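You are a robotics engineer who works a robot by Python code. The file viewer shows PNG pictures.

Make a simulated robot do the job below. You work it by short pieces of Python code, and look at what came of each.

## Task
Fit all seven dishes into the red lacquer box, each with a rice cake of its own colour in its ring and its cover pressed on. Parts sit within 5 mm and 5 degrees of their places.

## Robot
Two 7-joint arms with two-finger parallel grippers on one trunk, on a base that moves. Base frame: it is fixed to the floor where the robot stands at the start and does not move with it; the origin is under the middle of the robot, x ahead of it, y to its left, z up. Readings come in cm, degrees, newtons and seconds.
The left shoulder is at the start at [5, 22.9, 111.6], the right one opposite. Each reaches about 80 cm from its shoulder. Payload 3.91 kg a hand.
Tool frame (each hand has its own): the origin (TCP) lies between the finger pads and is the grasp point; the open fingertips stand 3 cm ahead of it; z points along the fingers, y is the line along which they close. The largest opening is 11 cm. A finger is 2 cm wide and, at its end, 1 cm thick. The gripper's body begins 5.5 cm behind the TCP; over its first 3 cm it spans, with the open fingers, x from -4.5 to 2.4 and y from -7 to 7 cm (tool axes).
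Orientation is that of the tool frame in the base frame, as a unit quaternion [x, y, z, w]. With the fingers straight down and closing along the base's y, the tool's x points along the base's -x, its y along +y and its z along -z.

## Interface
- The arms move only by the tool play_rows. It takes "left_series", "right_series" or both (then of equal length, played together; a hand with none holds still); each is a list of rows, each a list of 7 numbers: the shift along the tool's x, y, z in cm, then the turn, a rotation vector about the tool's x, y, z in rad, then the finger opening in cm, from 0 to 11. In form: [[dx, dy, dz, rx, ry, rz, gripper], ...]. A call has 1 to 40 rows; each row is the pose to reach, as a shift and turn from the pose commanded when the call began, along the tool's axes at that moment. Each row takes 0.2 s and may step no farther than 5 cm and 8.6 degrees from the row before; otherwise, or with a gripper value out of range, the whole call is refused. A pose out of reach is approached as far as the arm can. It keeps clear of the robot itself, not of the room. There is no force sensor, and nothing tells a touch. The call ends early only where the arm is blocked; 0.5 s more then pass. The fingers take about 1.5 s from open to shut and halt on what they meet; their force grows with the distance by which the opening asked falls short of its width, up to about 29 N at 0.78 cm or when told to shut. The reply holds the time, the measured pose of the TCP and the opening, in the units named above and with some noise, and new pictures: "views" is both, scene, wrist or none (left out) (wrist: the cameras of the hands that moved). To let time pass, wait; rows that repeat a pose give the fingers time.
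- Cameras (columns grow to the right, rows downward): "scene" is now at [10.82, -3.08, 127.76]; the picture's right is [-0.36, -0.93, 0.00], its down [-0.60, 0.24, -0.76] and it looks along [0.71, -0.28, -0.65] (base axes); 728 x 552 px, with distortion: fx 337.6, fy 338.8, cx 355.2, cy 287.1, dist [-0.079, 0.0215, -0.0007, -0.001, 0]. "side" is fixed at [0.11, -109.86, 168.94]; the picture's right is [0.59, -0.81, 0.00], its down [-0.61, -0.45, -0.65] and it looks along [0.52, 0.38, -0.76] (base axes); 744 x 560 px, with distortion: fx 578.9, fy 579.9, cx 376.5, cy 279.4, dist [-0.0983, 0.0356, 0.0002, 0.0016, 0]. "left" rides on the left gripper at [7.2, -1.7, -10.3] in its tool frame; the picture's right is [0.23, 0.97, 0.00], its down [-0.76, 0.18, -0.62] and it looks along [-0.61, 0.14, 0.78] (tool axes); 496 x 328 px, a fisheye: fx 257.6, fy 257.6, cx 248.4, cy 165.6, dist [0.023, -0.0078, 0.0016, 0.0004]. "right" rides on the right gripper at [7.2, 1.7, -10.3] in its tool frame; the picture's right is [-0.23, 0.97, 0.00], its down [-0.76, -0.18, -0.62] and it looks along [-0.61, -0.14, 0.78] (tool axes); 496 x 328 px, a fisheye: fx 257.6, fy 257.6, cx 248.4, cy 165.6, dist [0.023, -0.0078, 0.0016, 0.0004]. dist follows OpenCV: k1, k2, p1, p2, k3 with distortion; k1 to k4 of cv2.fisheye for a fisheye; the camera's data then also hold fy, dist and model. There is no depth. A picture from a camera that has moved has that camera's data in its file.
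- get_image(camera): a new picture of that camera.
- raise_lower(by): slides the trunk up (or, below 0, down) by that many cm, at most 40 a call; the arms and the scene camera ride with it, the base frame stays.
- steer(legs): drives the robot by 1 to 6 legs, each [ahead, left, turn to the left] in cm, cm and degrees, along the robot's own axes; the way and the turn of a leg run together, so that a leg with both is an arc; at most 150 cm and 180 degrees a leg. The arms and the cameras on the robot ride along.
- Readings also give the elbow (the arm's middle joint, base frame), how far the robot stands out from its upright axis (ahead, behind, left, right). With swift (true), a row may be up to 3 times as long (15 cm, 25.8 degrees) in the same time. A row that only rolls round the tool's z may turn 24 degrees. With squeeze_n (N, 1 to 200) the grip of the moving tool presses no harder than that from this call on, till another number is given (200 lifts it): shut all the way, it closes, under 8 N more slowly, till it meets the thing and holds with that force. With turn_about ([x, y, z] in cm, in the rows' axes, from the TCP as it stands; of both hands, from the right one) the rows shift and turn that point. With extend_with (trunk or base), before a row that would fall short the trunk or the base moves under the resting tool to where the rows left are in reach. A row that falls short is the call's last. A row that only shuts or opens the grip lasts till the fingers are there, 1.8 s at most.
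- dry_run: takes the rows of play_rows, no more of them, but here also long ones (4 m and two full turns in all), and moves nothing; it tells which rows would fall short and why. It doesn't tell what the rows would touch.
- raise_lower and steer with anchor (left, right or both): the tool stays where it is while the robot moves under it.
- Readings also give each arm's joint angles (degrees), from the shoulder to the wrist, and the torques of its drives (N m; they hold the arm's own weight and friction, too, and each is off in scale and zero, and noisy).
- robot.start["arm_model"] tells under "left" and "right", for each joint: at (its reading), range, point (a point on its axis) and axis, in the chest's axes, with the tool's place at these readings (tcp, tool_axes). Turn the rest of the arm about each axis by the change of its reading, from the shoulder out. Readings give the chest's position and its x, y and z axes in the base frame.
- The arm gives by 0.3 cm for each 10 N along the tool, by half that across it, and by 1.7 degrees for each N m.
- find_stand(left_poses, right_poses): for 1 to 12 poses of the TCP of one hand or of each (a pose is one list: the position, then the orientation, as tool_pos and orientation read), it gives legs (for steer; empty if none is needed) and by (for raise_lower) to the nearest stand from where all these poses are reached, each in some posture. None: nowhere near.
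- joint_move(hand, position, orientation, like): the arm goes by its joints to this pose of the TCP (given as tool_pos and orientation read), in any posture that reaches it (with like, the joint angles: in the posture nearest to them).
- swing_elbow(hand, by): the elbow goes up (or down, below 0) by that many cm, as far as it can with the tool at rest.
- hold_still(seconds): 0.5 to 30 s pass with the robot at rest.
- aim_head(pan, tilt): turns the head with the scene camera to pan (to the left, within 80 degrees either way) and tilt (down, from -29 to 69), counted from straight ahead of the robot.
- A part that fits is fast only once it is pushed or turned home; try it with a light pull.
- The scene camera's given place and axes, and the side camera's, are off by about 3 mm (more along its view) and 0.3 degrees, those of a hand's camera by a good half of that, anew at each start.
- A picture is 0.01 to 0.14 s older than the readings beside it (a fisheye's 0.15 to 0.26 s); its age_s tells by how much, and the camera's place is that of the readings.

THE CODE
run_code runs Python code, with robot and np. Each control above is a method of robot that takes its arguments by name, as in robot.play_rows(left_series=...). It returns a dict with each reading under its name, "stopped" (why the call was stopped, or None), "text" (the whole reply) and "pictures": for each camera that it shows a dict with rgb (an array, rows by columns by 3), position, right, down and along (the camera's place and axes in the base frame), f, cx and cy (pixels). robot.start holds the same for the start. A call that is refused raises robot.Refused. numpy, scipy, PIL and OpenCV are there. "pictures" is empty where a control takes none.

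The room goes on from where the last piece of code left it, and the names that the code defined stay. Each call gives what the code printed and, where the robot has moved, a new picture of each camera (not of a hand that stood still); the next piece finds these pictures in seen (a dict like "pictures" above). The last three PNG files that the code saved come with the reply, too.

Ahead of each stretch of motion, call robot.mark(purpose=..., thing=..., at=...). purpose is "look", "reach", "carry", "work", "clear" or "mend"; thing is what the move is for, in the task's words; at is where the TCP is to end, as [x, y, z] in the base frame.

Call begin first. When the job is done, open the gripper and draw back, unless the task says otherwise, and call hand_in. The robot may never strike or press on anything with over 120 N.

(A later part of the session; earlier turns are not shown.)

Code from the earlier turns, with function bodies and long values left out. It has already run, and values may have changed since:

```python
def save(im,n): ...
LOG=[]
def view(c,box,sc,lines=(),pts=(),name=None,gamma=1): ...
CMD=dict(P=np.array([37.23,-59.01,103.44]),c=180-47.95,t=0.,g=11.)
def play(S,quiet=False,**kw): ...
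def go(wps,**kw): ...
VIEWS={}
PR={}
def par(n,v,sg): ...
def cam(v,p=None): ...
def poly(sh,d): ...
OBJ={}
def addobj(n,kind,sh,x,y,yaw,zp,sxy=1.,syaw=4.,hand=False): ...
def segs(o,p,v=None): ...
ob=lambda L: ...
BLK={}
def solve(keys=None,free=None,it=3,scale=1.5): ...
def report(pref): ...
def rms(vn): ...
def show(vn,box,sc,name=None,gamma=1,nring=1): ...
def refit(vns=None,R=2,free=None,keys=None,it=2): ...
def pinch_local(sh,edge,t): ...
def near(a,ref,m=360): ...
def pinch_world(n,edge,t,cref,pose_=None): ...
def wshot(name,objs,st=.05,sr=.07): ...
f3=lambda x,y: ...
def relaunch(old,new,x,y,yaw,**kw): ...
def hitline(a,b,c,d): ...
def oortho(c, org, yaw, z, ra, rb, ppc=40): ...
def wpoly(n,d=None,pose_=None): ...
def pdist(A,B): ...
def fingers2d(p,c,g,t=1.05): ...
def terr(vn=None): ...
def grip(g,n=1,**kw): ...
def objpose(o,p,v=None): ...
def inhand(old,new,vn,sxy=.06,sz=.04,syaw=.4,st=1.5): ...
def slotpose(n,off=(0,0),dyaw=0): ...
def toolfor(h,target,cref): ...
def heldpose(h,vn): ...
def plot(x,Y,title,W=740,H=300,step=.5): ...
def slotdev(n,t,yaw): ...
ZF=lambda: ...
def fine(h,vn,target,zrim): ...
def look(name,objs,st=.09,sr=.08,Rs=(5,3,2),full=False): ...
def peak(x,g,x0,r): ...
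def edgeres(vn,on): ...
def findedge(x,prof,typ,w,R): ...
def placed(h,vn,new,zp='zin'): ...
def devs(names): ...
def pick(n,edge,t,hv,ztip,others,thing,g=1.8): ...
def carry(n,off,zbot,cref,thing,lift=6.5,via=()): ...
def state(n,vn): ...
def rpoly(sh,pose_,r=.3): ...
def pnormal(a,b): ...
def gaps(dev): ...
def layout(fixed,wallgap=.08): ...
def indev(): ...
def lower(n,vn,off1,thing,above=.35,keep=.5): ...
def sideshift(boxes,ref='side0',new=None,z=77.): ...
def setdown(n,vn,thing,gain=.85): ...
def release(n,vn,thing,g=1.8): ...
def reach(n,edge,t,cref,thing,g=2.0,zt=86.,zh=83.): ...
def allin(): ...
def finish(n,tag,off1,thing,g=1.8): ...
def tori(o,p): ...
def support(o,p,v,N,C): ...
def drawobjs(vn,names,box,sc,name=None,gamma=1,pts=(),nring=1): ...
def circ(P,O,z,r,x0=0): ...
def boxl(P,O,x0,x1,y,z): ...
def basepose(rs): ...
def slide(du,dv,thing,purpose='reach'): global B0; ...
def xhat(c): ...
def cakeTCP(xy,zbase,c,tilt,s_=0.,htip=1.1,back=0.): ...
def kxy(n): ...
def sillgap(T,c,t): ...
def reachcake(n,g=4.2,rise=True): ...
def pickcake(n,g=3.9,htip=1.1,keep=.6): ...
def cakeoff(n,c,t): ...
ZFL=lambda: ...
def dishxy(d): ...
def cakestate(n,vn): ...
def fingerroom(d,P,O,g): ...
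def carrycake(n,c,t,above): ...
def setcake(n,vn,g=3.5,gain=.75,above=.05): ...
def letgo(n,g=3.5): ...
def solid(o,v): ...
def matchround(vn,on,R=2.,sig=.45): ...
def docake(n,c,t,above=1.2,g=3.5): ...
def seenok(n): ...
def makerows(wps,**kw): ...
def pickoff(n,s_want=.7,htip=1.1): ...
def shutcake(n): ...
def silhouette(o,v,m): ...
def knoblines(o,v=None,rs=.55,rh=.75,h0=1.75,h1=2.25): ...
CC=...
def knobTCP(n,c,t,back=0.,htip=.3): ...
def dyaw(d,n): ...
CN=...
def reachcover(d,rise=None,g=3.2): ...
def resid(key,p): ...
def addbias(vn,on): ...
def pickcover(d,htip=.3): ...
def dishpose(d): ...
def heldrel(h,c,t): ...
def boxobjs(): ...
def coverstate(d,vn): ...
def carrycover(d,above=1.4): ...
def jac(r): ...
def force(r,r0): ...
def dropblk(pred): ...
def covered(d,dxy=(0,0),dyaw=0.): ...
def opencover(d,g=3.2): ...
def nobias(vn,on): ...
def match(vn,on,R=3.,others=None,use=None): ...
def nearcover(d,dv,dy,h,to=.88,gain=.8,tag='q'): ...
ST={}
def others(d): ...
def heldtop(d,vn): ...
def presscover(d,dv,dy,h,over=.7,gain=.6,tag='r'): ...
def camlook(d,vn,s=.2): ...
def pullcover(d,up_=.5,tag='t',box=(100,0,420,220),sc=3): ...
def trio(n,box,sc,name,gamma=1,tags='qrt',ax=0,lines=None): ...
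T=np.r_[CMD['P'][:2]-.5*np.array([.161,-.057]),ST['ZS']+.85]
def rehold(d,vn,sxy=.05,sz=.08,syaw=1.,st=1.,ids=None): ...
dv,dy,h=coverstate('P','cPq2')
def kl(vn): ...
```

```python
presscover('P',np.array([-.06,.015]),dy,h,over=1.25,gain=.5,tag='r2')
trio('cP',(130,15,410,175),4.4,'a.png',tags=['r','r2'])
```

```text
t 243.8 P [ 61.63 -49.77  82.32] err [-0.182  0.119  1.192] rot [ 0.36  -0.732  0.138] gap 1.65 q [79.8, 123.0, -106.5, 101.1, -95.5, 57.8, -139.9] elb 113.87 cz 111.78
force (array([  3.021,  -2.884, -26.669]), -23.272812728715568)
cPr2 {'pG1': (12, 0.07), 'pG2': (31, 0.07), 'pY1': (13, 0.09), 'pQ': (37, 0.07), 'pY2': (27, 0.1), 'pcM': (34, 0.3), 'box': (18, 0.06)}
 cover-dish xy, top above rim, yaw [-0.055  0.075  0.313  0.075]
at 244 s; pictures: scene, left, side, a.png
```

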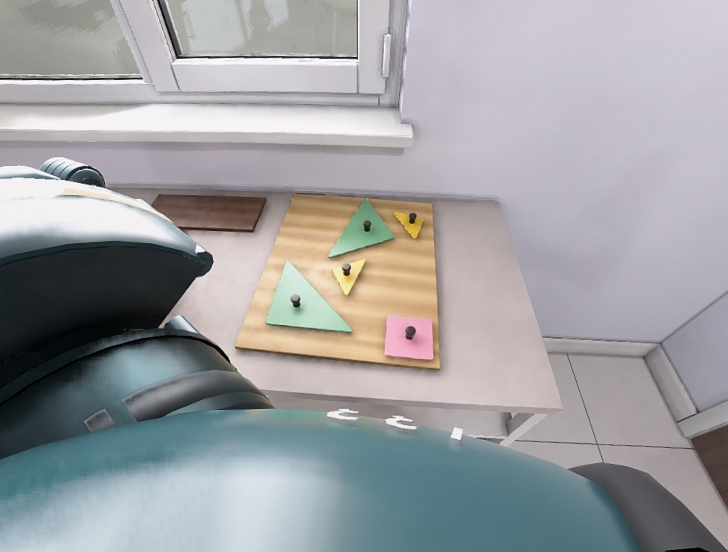

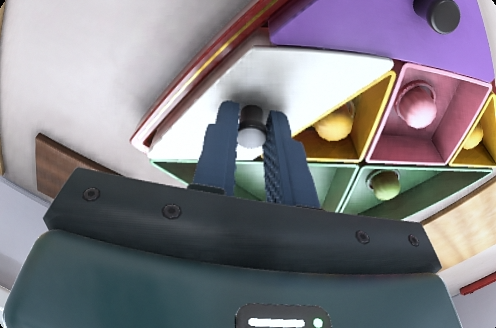

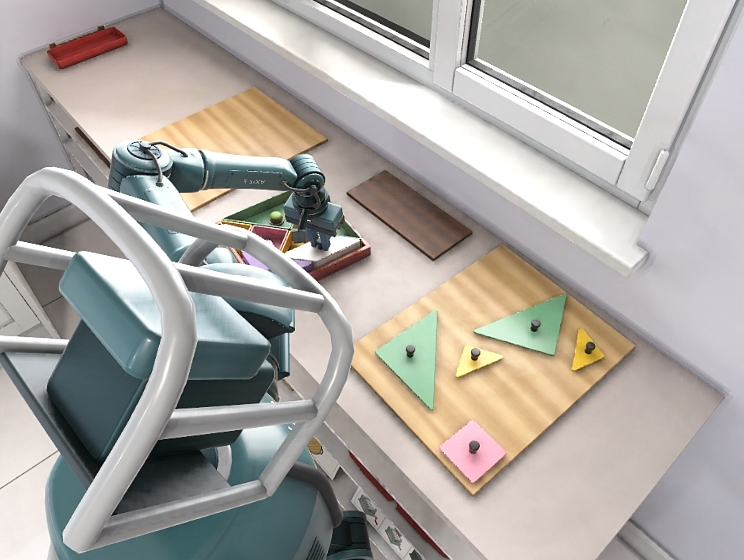

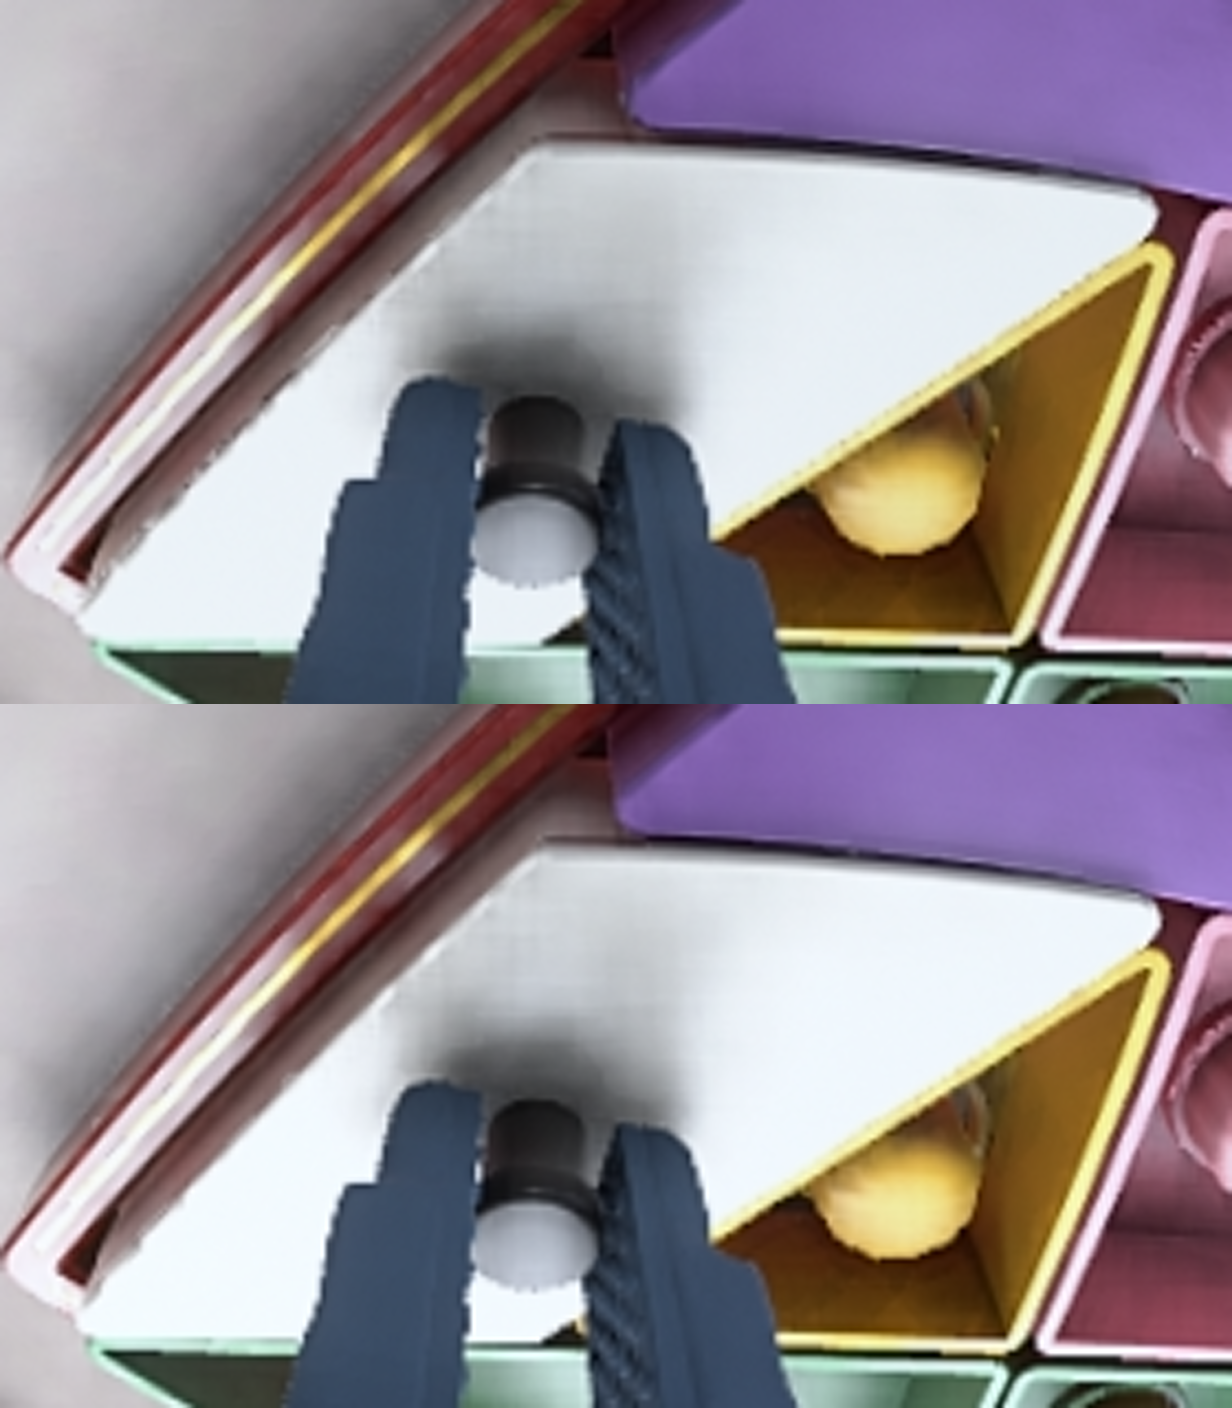

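```python
pullcover('P',up_=.7,tag='t2')
trio('cP',(200,25,400,85),7,'a.png',.8,tags=['q2','t','r2','t2'])
trio('cP',(135,100,205,170),6,'b.png',1,tags=['q2','t','r2','t2'],ax=1)
```

```text
t 245.5 P [ 61.88 -49.88  83.1 ] err [0.068 0.009 0.022] rot [ 0.294 -0.041  0.017] gap 1.65 q [79.0, 123.5, -104.2, 101.7, -94.5, 59.6, -140.3] elb 114.47 cz 111.71
force (array([ 0.663, -1.   , -1.021]), -0.2757506927555097)
cPt2 {'pG1': (12, 0.09), 'pG2': (29, 0.05), 'pY1': (15, 0.05), 'pQ': (36, 0.06), 'pY2': (14, 0.07), 'pcM': (44, 0.37), 'box': (21, 0.09)}
 cover-dish xy, top above rim, yaw [-0.038  0.011  1.08   0.011]
at 246 s; pictures: scene, left, side, a.png, b.png
```

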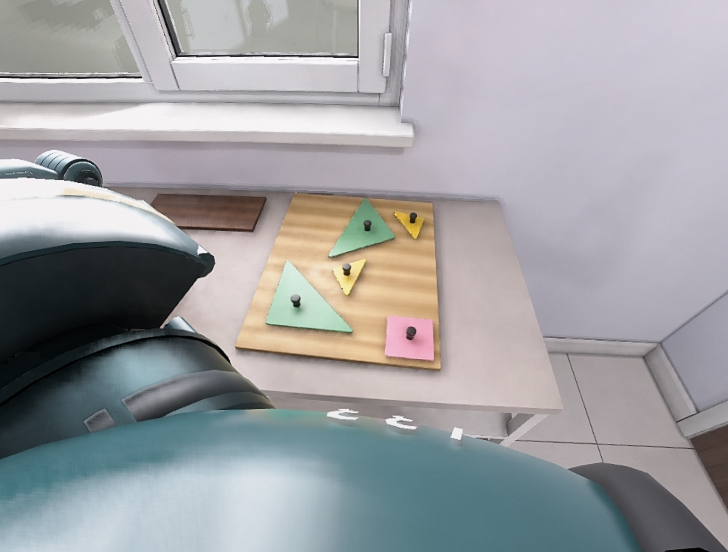

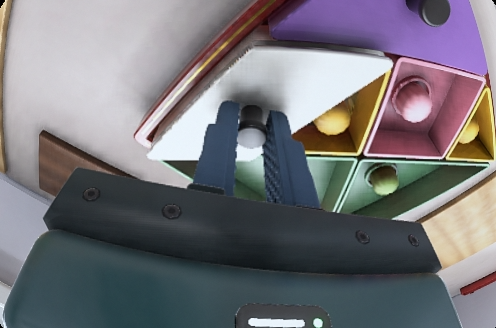

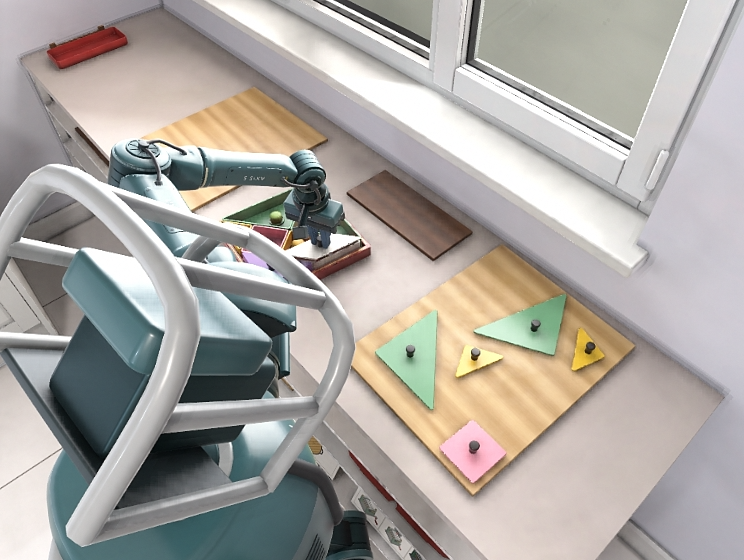

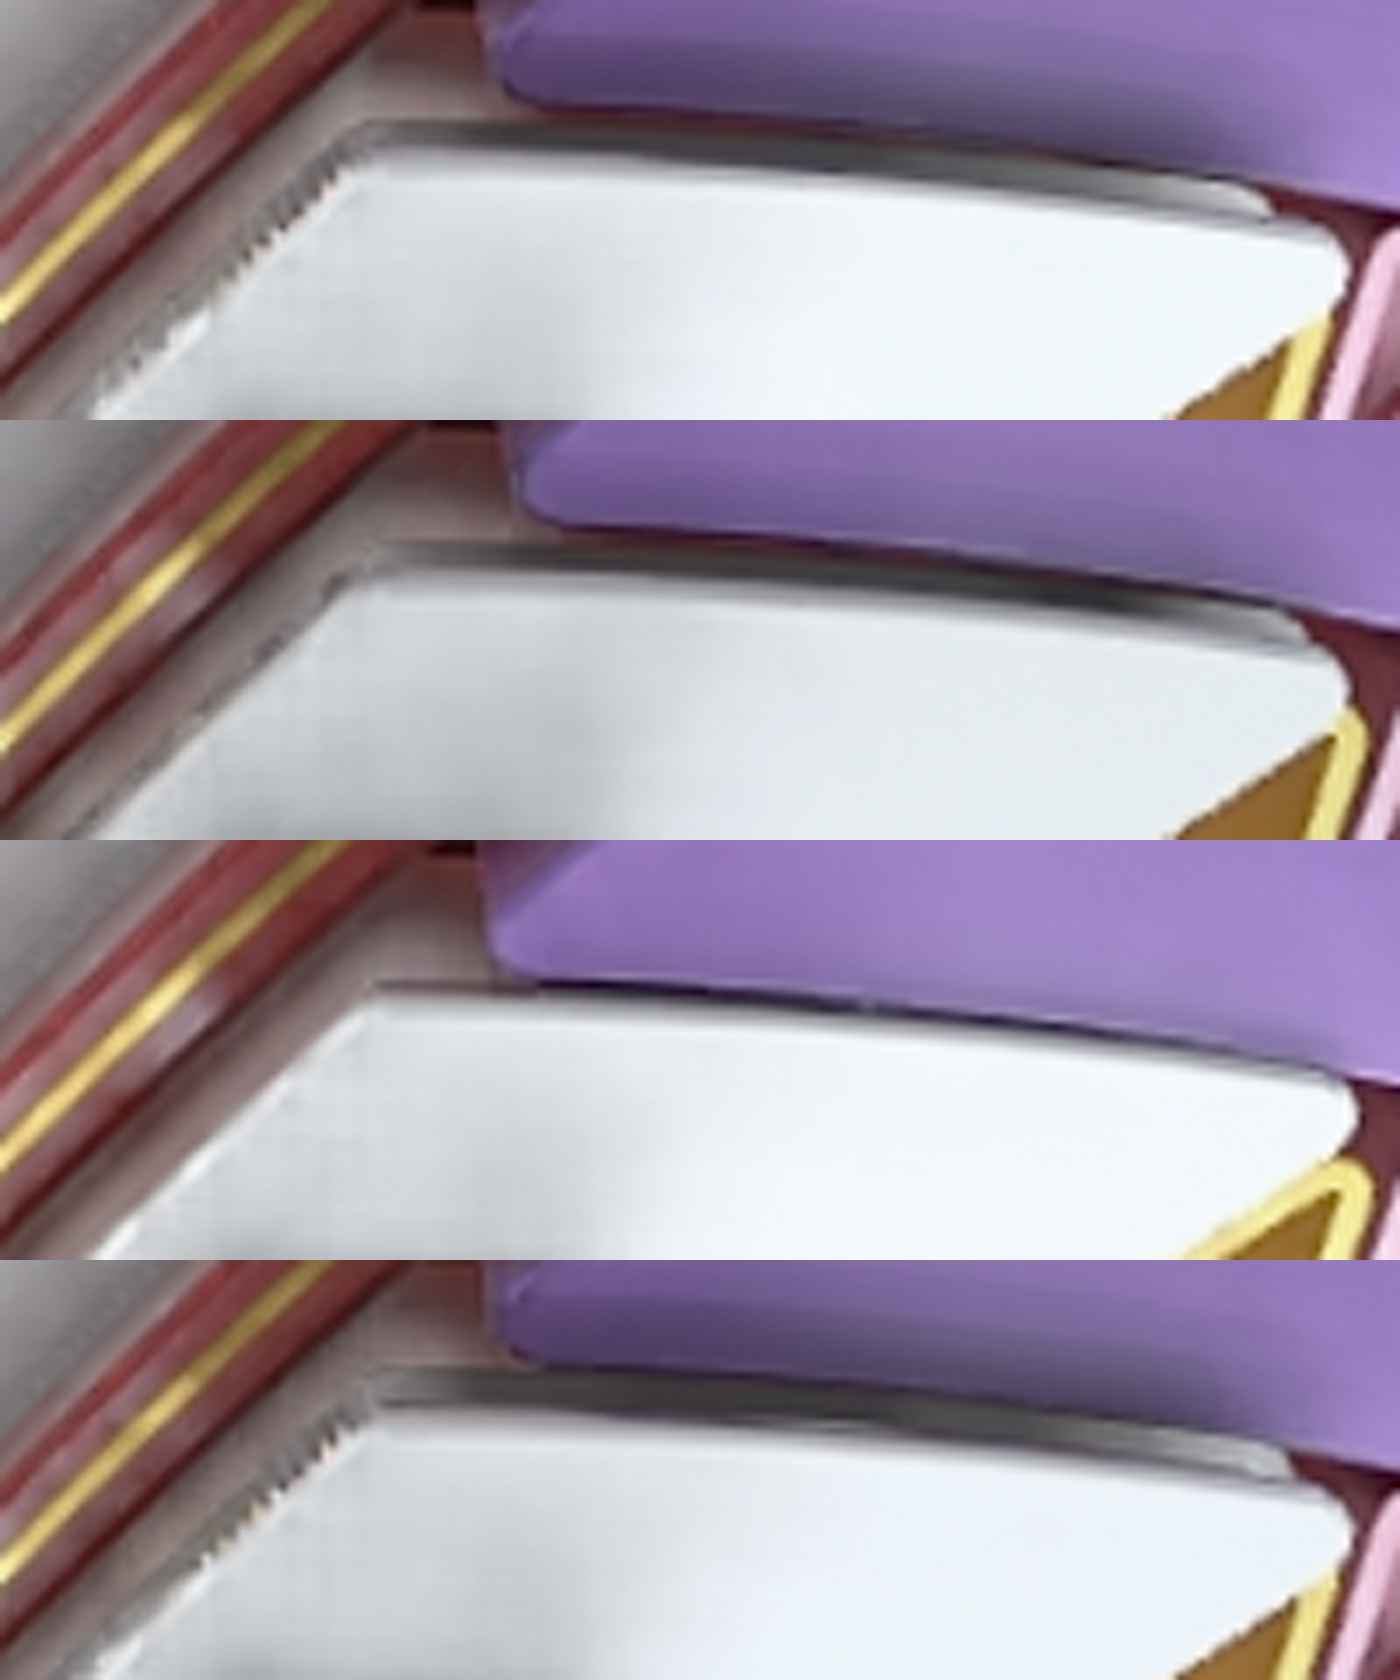

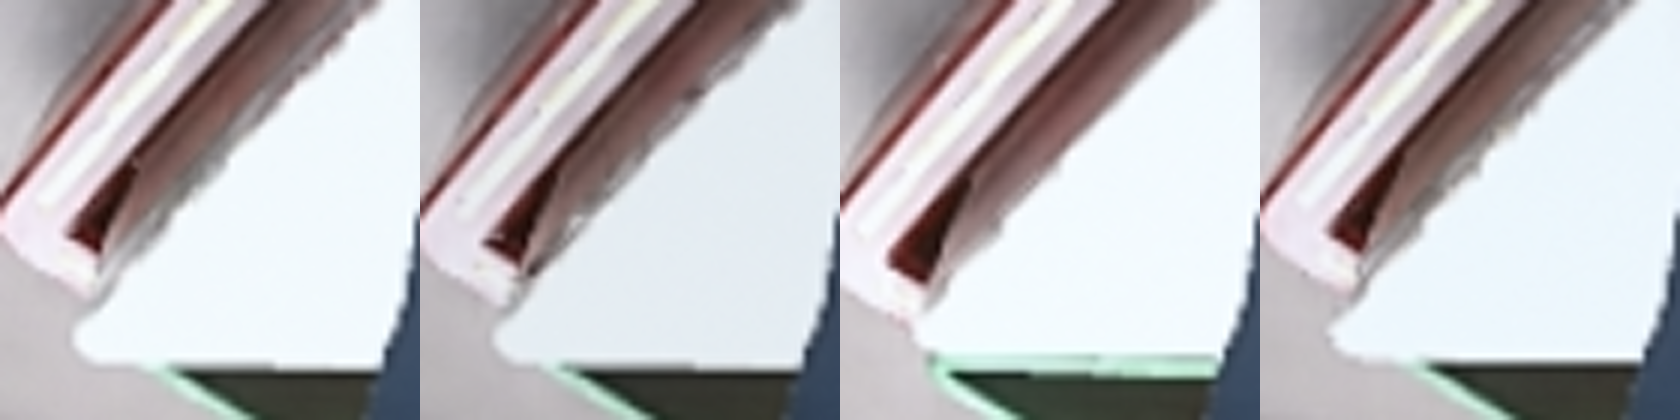

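```python
robot.mark(purpose='mend',thing=CN['P'],at=[CMD['P'][0],CMD['P'][1],ST['ZS']+2.2])
T=np.r_[CMD['P'][:2],ST['ZS']+2.2]
go([(T,CMD['c'],-8,0)],vmax=.7,ease=1.5,soft=2)
camlook('P','cPv',.1); rehold('P','cPv'); dv,dy,h=coverstate('P','cPv')
def rims(o):
    return lambda vn:list(segs(OBJ[o],PR,VIEWS[vn])[0][:len(poly(OBJ[o]['sh'],0))])
save(np.concatenate([view(cam('cPv'),(130,10,410,170),4.6,gamma=.7),view(cam('cPv'),(130,10,410,170),4.6,gamma=.7,lines=rims('pP')('cPv')+kl('cPv'))]),'a.png')
```

```text
t 246.8 P [ 61.74 -49.89  84.66] err [-0.072 -0.001  0.082] rot [ 0.294 -0.041  0.017] gap 1.65 q [78.2, 124.6, -101.3, 102.7, -93.6, 61.8, -140.7] elb 114.76 cz 111.71
cPv {'pG1': (11, 0.13), 'pG2': (27, 0.05), 'pY1': (21, 0.08), 'pQ': (34, 0.07), 'pY2': (11, 0.04), 'pcM': (35, 0.95), 'box': (37, 0.09)}
 cover-dish xy, top above rim, yaw [-0.12   0.016  2.592  0.029]
hcP.x=0.04(0.03)  hcP.y=0.01(0.02)  hcP.yaw=148.24(0.37)  hcP.z=-3.48(0.05)  hcP.rx=0.04(0.43)  hcP.ry=-8.61(0.65)
cPv hcP {0: (5, 0.07), 1: (14, -0.03), 2: (15, -0.14), 3: (19, 0.2)}
cover-dish [-0.143  0.001] (box) [-0.134 -0.047] yaw -0.23 top above rim 2.59 tilt [ 0.456 -0.134] err [-0.133  0.081  0.024]
at 247 s; pictures: scene, left, side, a.png
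```

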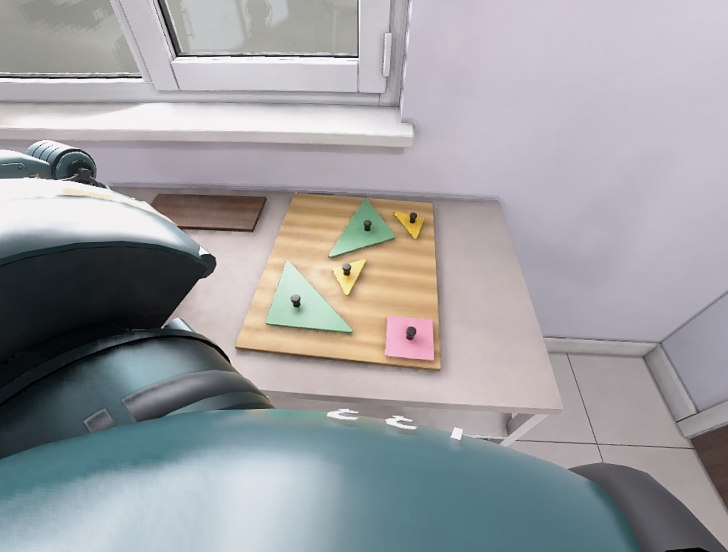

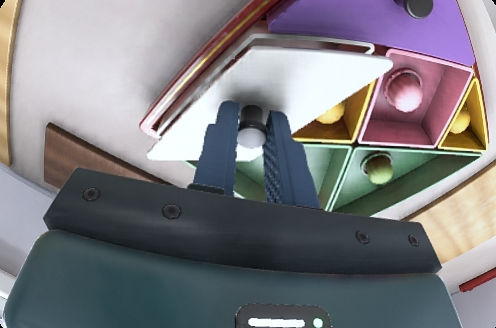

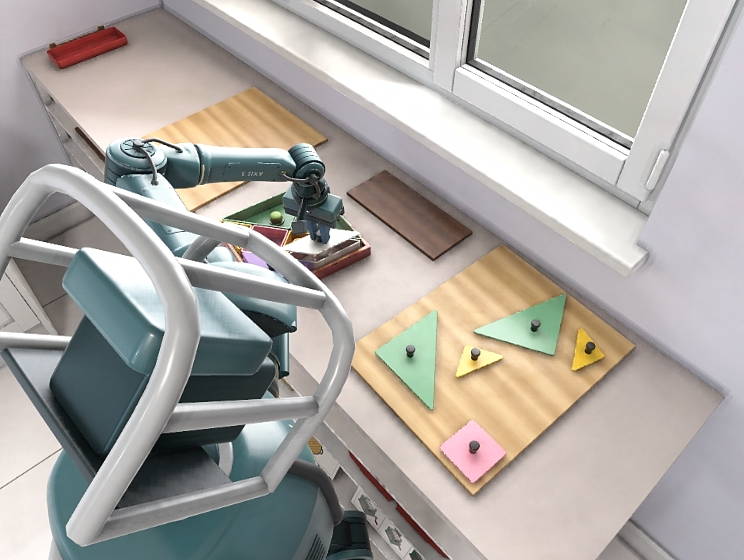

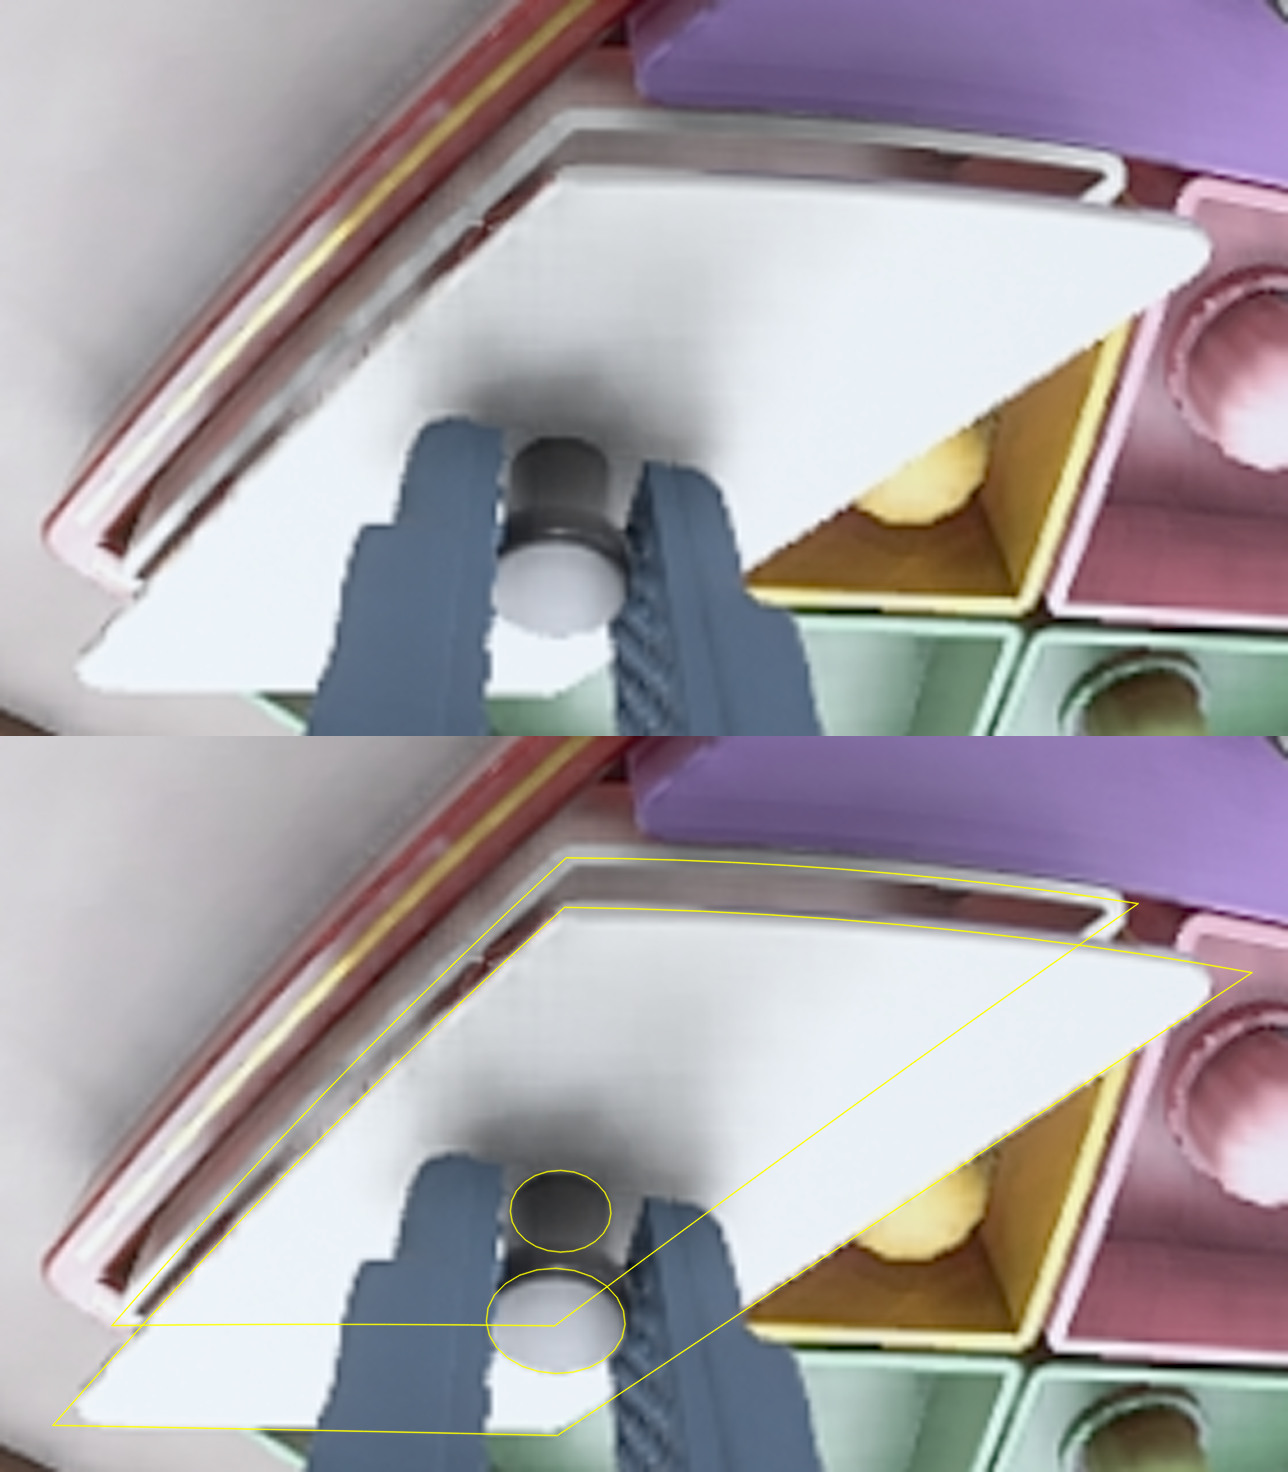

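```python
D=dishpose('P'); addobj('pP2','dish',OBJ['pP']['sh'],D[0],D[1],D[2],'zin',.2,1.)
VIEWS['cPv']['objs']=[o for o in VIEWS['cPv']['objs']]+['pP2']
for R in (3,2):
    match('cPv','pP2',R); solve([k for k in BLK if k[0]=='cPv'],lambda n:n.startswith('pP2.') or n.startswith('v_cPv.'),2)
report(['pP2','pP','pcM','pM']); edgeres('cPv','pP2'); edgeres('cPv','pcM')
show('cPv',(230,0,496,170),5,'a.png')
trio('cP',(240,32,290,56),24,'b.png',.8,tags=['g','r','r2'])
```

```text
pP2.x=62.00(0.03)  pP2.y=-49.74(0.02)  pP2.yaw=-19.33(0.20)
pP.x=62.05(0.00)  pP.y=-49.75(0.00)  pP.yaw=-19.18(0.02)
pcM.x=51.32(0.01)  pcM.y=-45.19(0.02)  pcM.yaw=-155.67(0.09)
pM.x=51.33(0.00)  pM.y=-45.33(0.00)  pM.yaw=-154.63(0.02)
cPv pP2 {2: (11, 0.03), 3: (15, -0.01)}
cPv pcM {0: (3, 0.18), 1: (24, 0.76), 2: (8, 1.35)}
at 247 s; pictures: a.png, b.png
```

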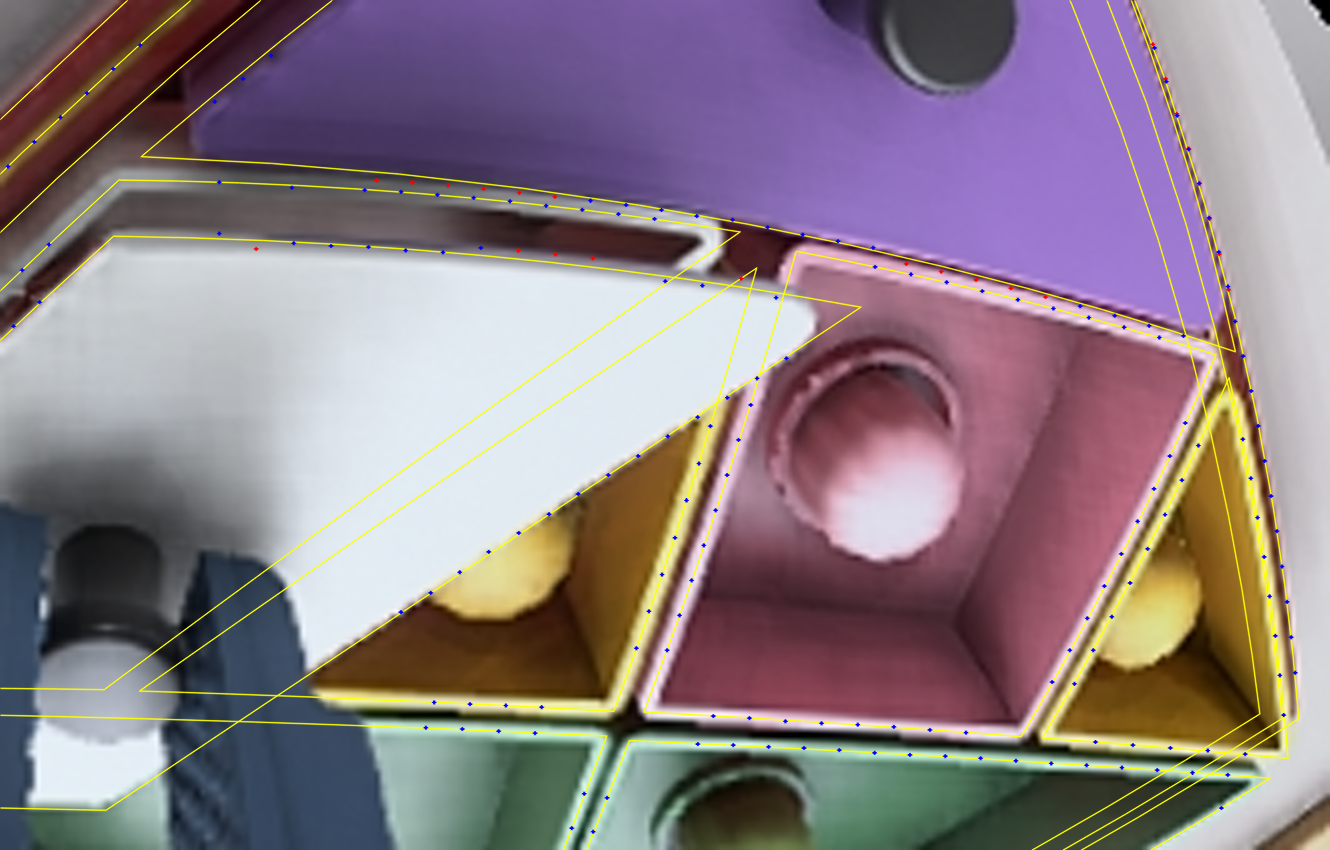

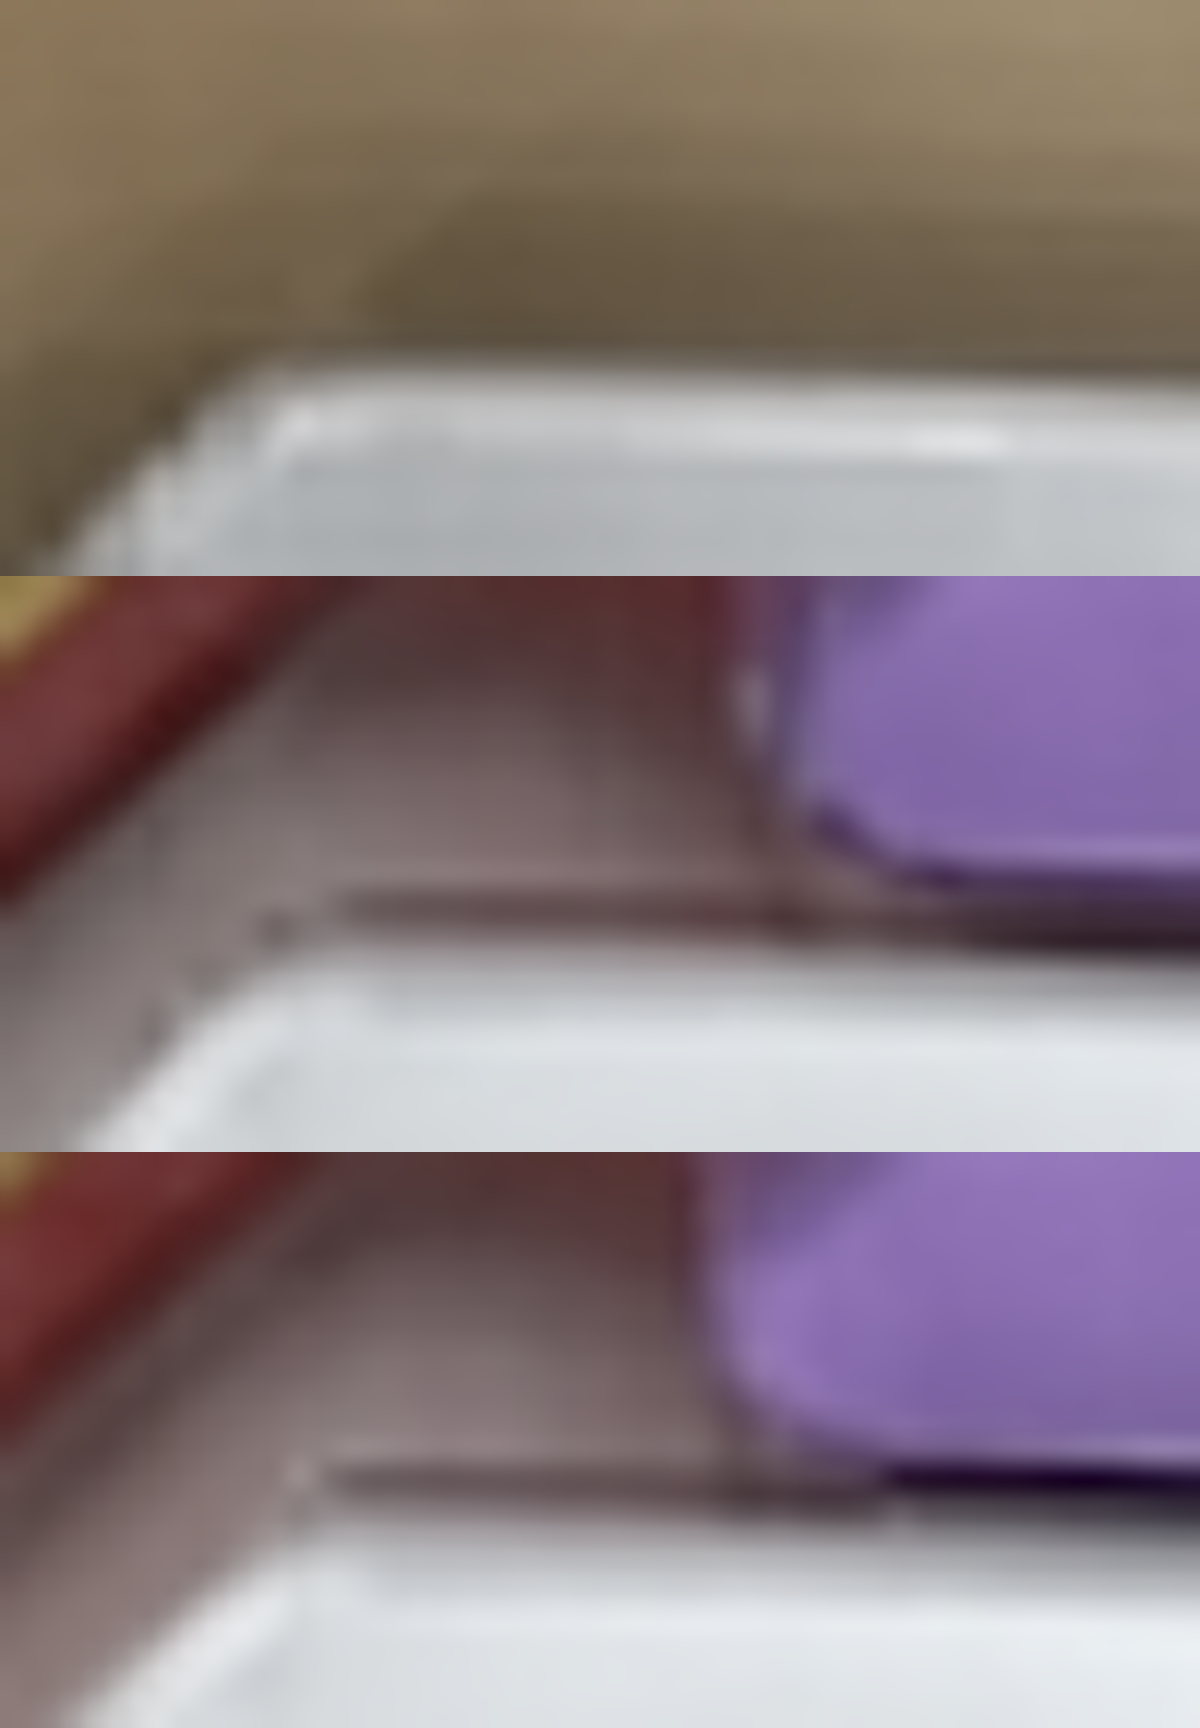

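```python
dropblk(lambda k:k[1] in('pcM','pP2','hcP') or (k[1]=='pP' and k[0].startswith('cP')))
covered('M',(.04,.04))
VIEWS['cPv']['objs'].remove('pP2')
PR['pP.x'],PR['pP.y'],PR['pP.yaw']=62.02,-49.745,-19.28
for k,v in dict(x=.01,y=.01,z=-3.48,yaw=148.4,rx=.1,ry=-8.2).items(): PR['hcP.'+k]=v
def camlook(d,vn,s=.2,use=None):
    objs=others(d); h='h'+CC[d][0]; wshot(vn,objs+[h],s,s); use=use or [o for o in objs if not o.startswith('pc')]
    for R in (4,2):
        for on in use: match(vn,on,R)
        solve([k for k in BLK if k[0]==vn],lambda n:n.startswith('v_'+vn+'.'),2)
    print(vn,rms(vn)); x=heldtop(d,vn); print(' cover-dish xy, top above rim, yaw',x); return x
x=heldtop('P','cPv'); print(x)
T=CMD['P']+np.r_[-.6*x[:2],-(x[2]-.9)]
robot.mark(purpose='mend',thing=CN['P'],at=[T[0],T[1],ST['ZS']])
go([(T,CMD['c']-.6*x[3],-8,0)],vmax=.7,ease=2,soft=2)
x=camlook('P','cPq3',.1)
```

```text
[-0.074 -0.001  2.589  0.025]
t 248.3 P [ 61.95 -49.9   82.86] err [ 0.094 -0.011 -0.029] rot [ 0.294 -0.041  0.032] gap 1.65 q [78.2, 122.9, -104.4, 101.2, -94.1, 58.8, -140.3] elb 114.5 cz 111.71
cPq3 {'pG1': (12, 0.09), 'pG2': (32, 0.06), 'pY1': (13, 0.13), 'pQ': (37, 0.04), 'pY2': (14, 0.05), 'box': (17, 0.1)}
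 cover-dish xy, top above rim, yaw [ 0.221 -0.014  0.837  0.063]
at 248 s; pictures: scene, left, side
```

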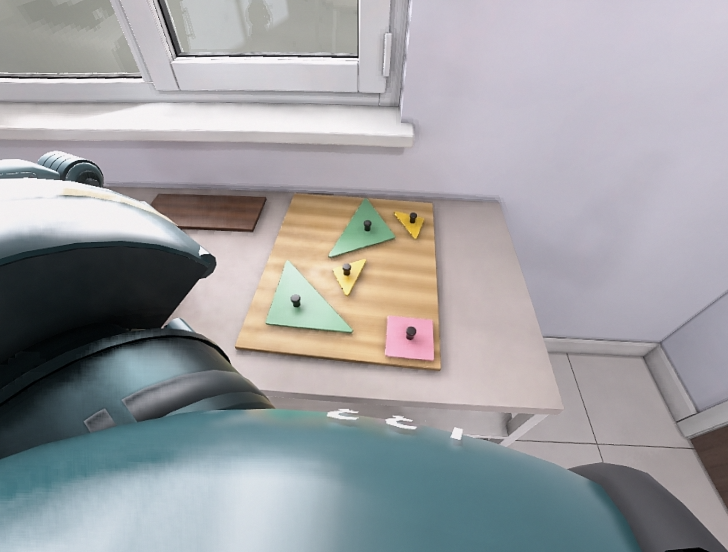

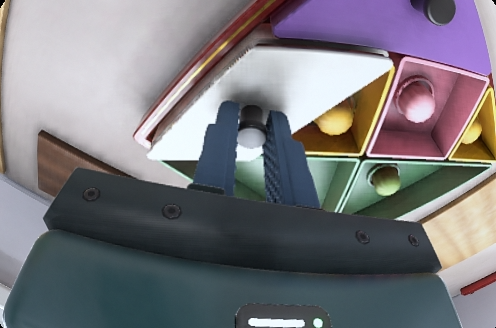

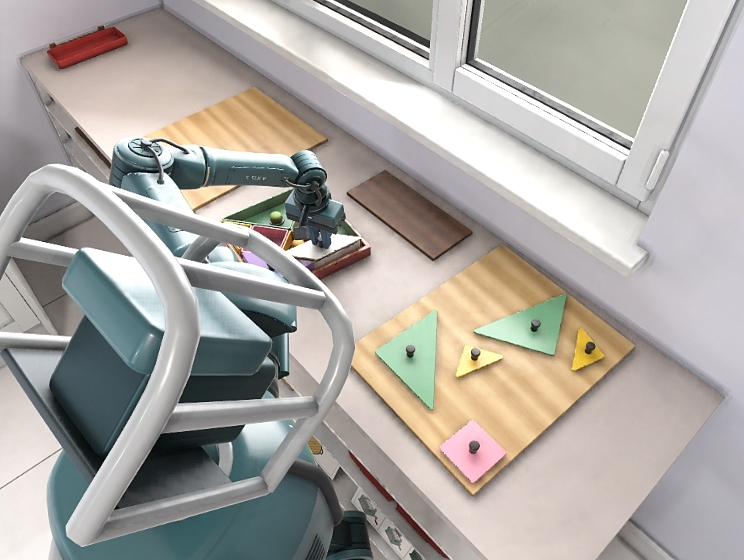

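```python
T=CMD['P']+np.r_[-.55*x[:2],-.03]
go([(T,CMD['c'],-8,0)],vmax=.3,ease=1.,soft=2)
x=camlook('P','cPq4',.1)
```

```text
t 249.2 P [ 61.62 -49.76  82.93] err [-0.114  0.121  0.071] rot [ 0.294 -0.041  0.032] gap 1.65 q [78.1, 123.2, -104.2, 101.6, -94.1, 58.8, -140.2] elb 114.54 cz 111.71
cPq4 {'pG1': (13, 0.07), 'pG2': (32, 0.06), 'pY1': (14, 0.1), 'pQ': (37, 0.04), 'pY2': (14, 0.08), 'box': (18, 0.1)}
 cover-dish xy, top above rim, yaw [ 0.014 -0.017  0.912  0.011]
at 249 s; pictures: scene, side
```

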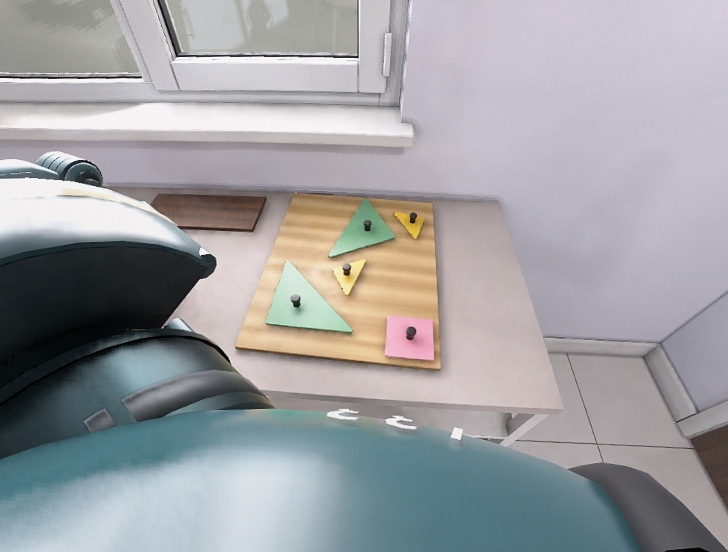

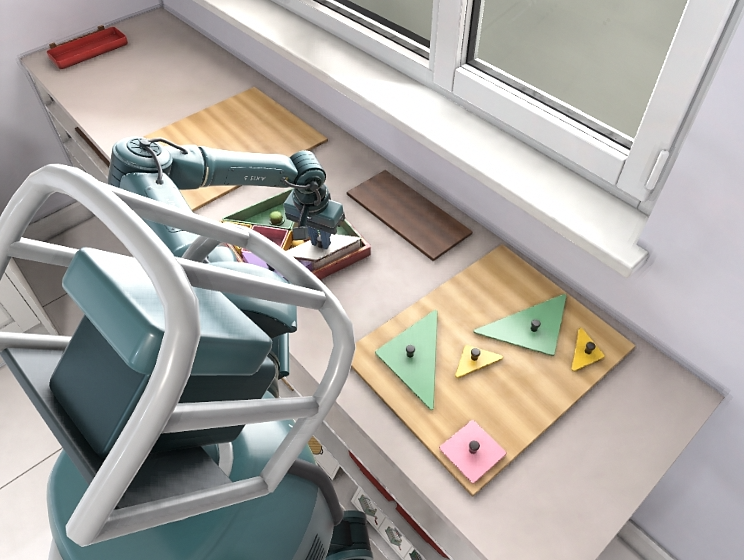

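```python
def presscover(d,dv,dy,h,over=.7,gain=.5,tag='r',hold=2):
    n,_,t=CC[d]; r0=LOG[-1]; ZS=CMD['P'][2]-(h-.3); xy=CMD['P'][:2]-gain*np.array(dv); c=CMD['c']-.6*dy; ST.update(ZS=ZS,r0=r0)
    robot.mark(purpose='work',thing=CN[d],at=[xy[0],xy[1],ZS])
    S=makerows([(np.r_[xy,CMD['P'][2]-.15],c,t,0),(np.r_[xy,ZS],c,t,0),(np.r_[xy,ZS-over],c,t,0)],vmax=[.2,.25,.5],ease=1.5,soft=0)
    play(np.r_[S,[S[-1]]*hold])
    print('force',force(LOG[-1],r0)[:2]); return camlook(d,n+tag)
presscover('P',x[:2],x[3],x[2],over=2.0,gain=0,tag='r3',hold=3)
trio('cP',(130,15,410,175),4.4,'a.png',tags=['r2','r3'])
trio('cP',(240,32,290,56),24,'b.png',.8,tags=['r2','r3'])
```

```text
t 251.8 P [ 61.87 -49.84  82.16] err [0.136 0.041 1.913] rot [ 0.328 -1.425  0.033] gap 1.65 q [78.5, 122.6, -106.5, 100.9, -95.3, 56.1, -139.6] elb 114.06 cz 111.64
force (array([  2.794,  -4.705, -45.492]), -42.170194984087054)
cPr3 {'pG1': (12, 0.09), 'pG2': (30, 0.09), 'pY1': (12, 0.11), 'pQ': (37, 0.09), 'pY2': (20, 0.08), 'box': (16, 0.08)}
 cover-dish xy, top above rim, yaw [0.146 0.018 0.109 0.057]
at 252 s; pictures: scene, right, left, side, a.png, b.png
```

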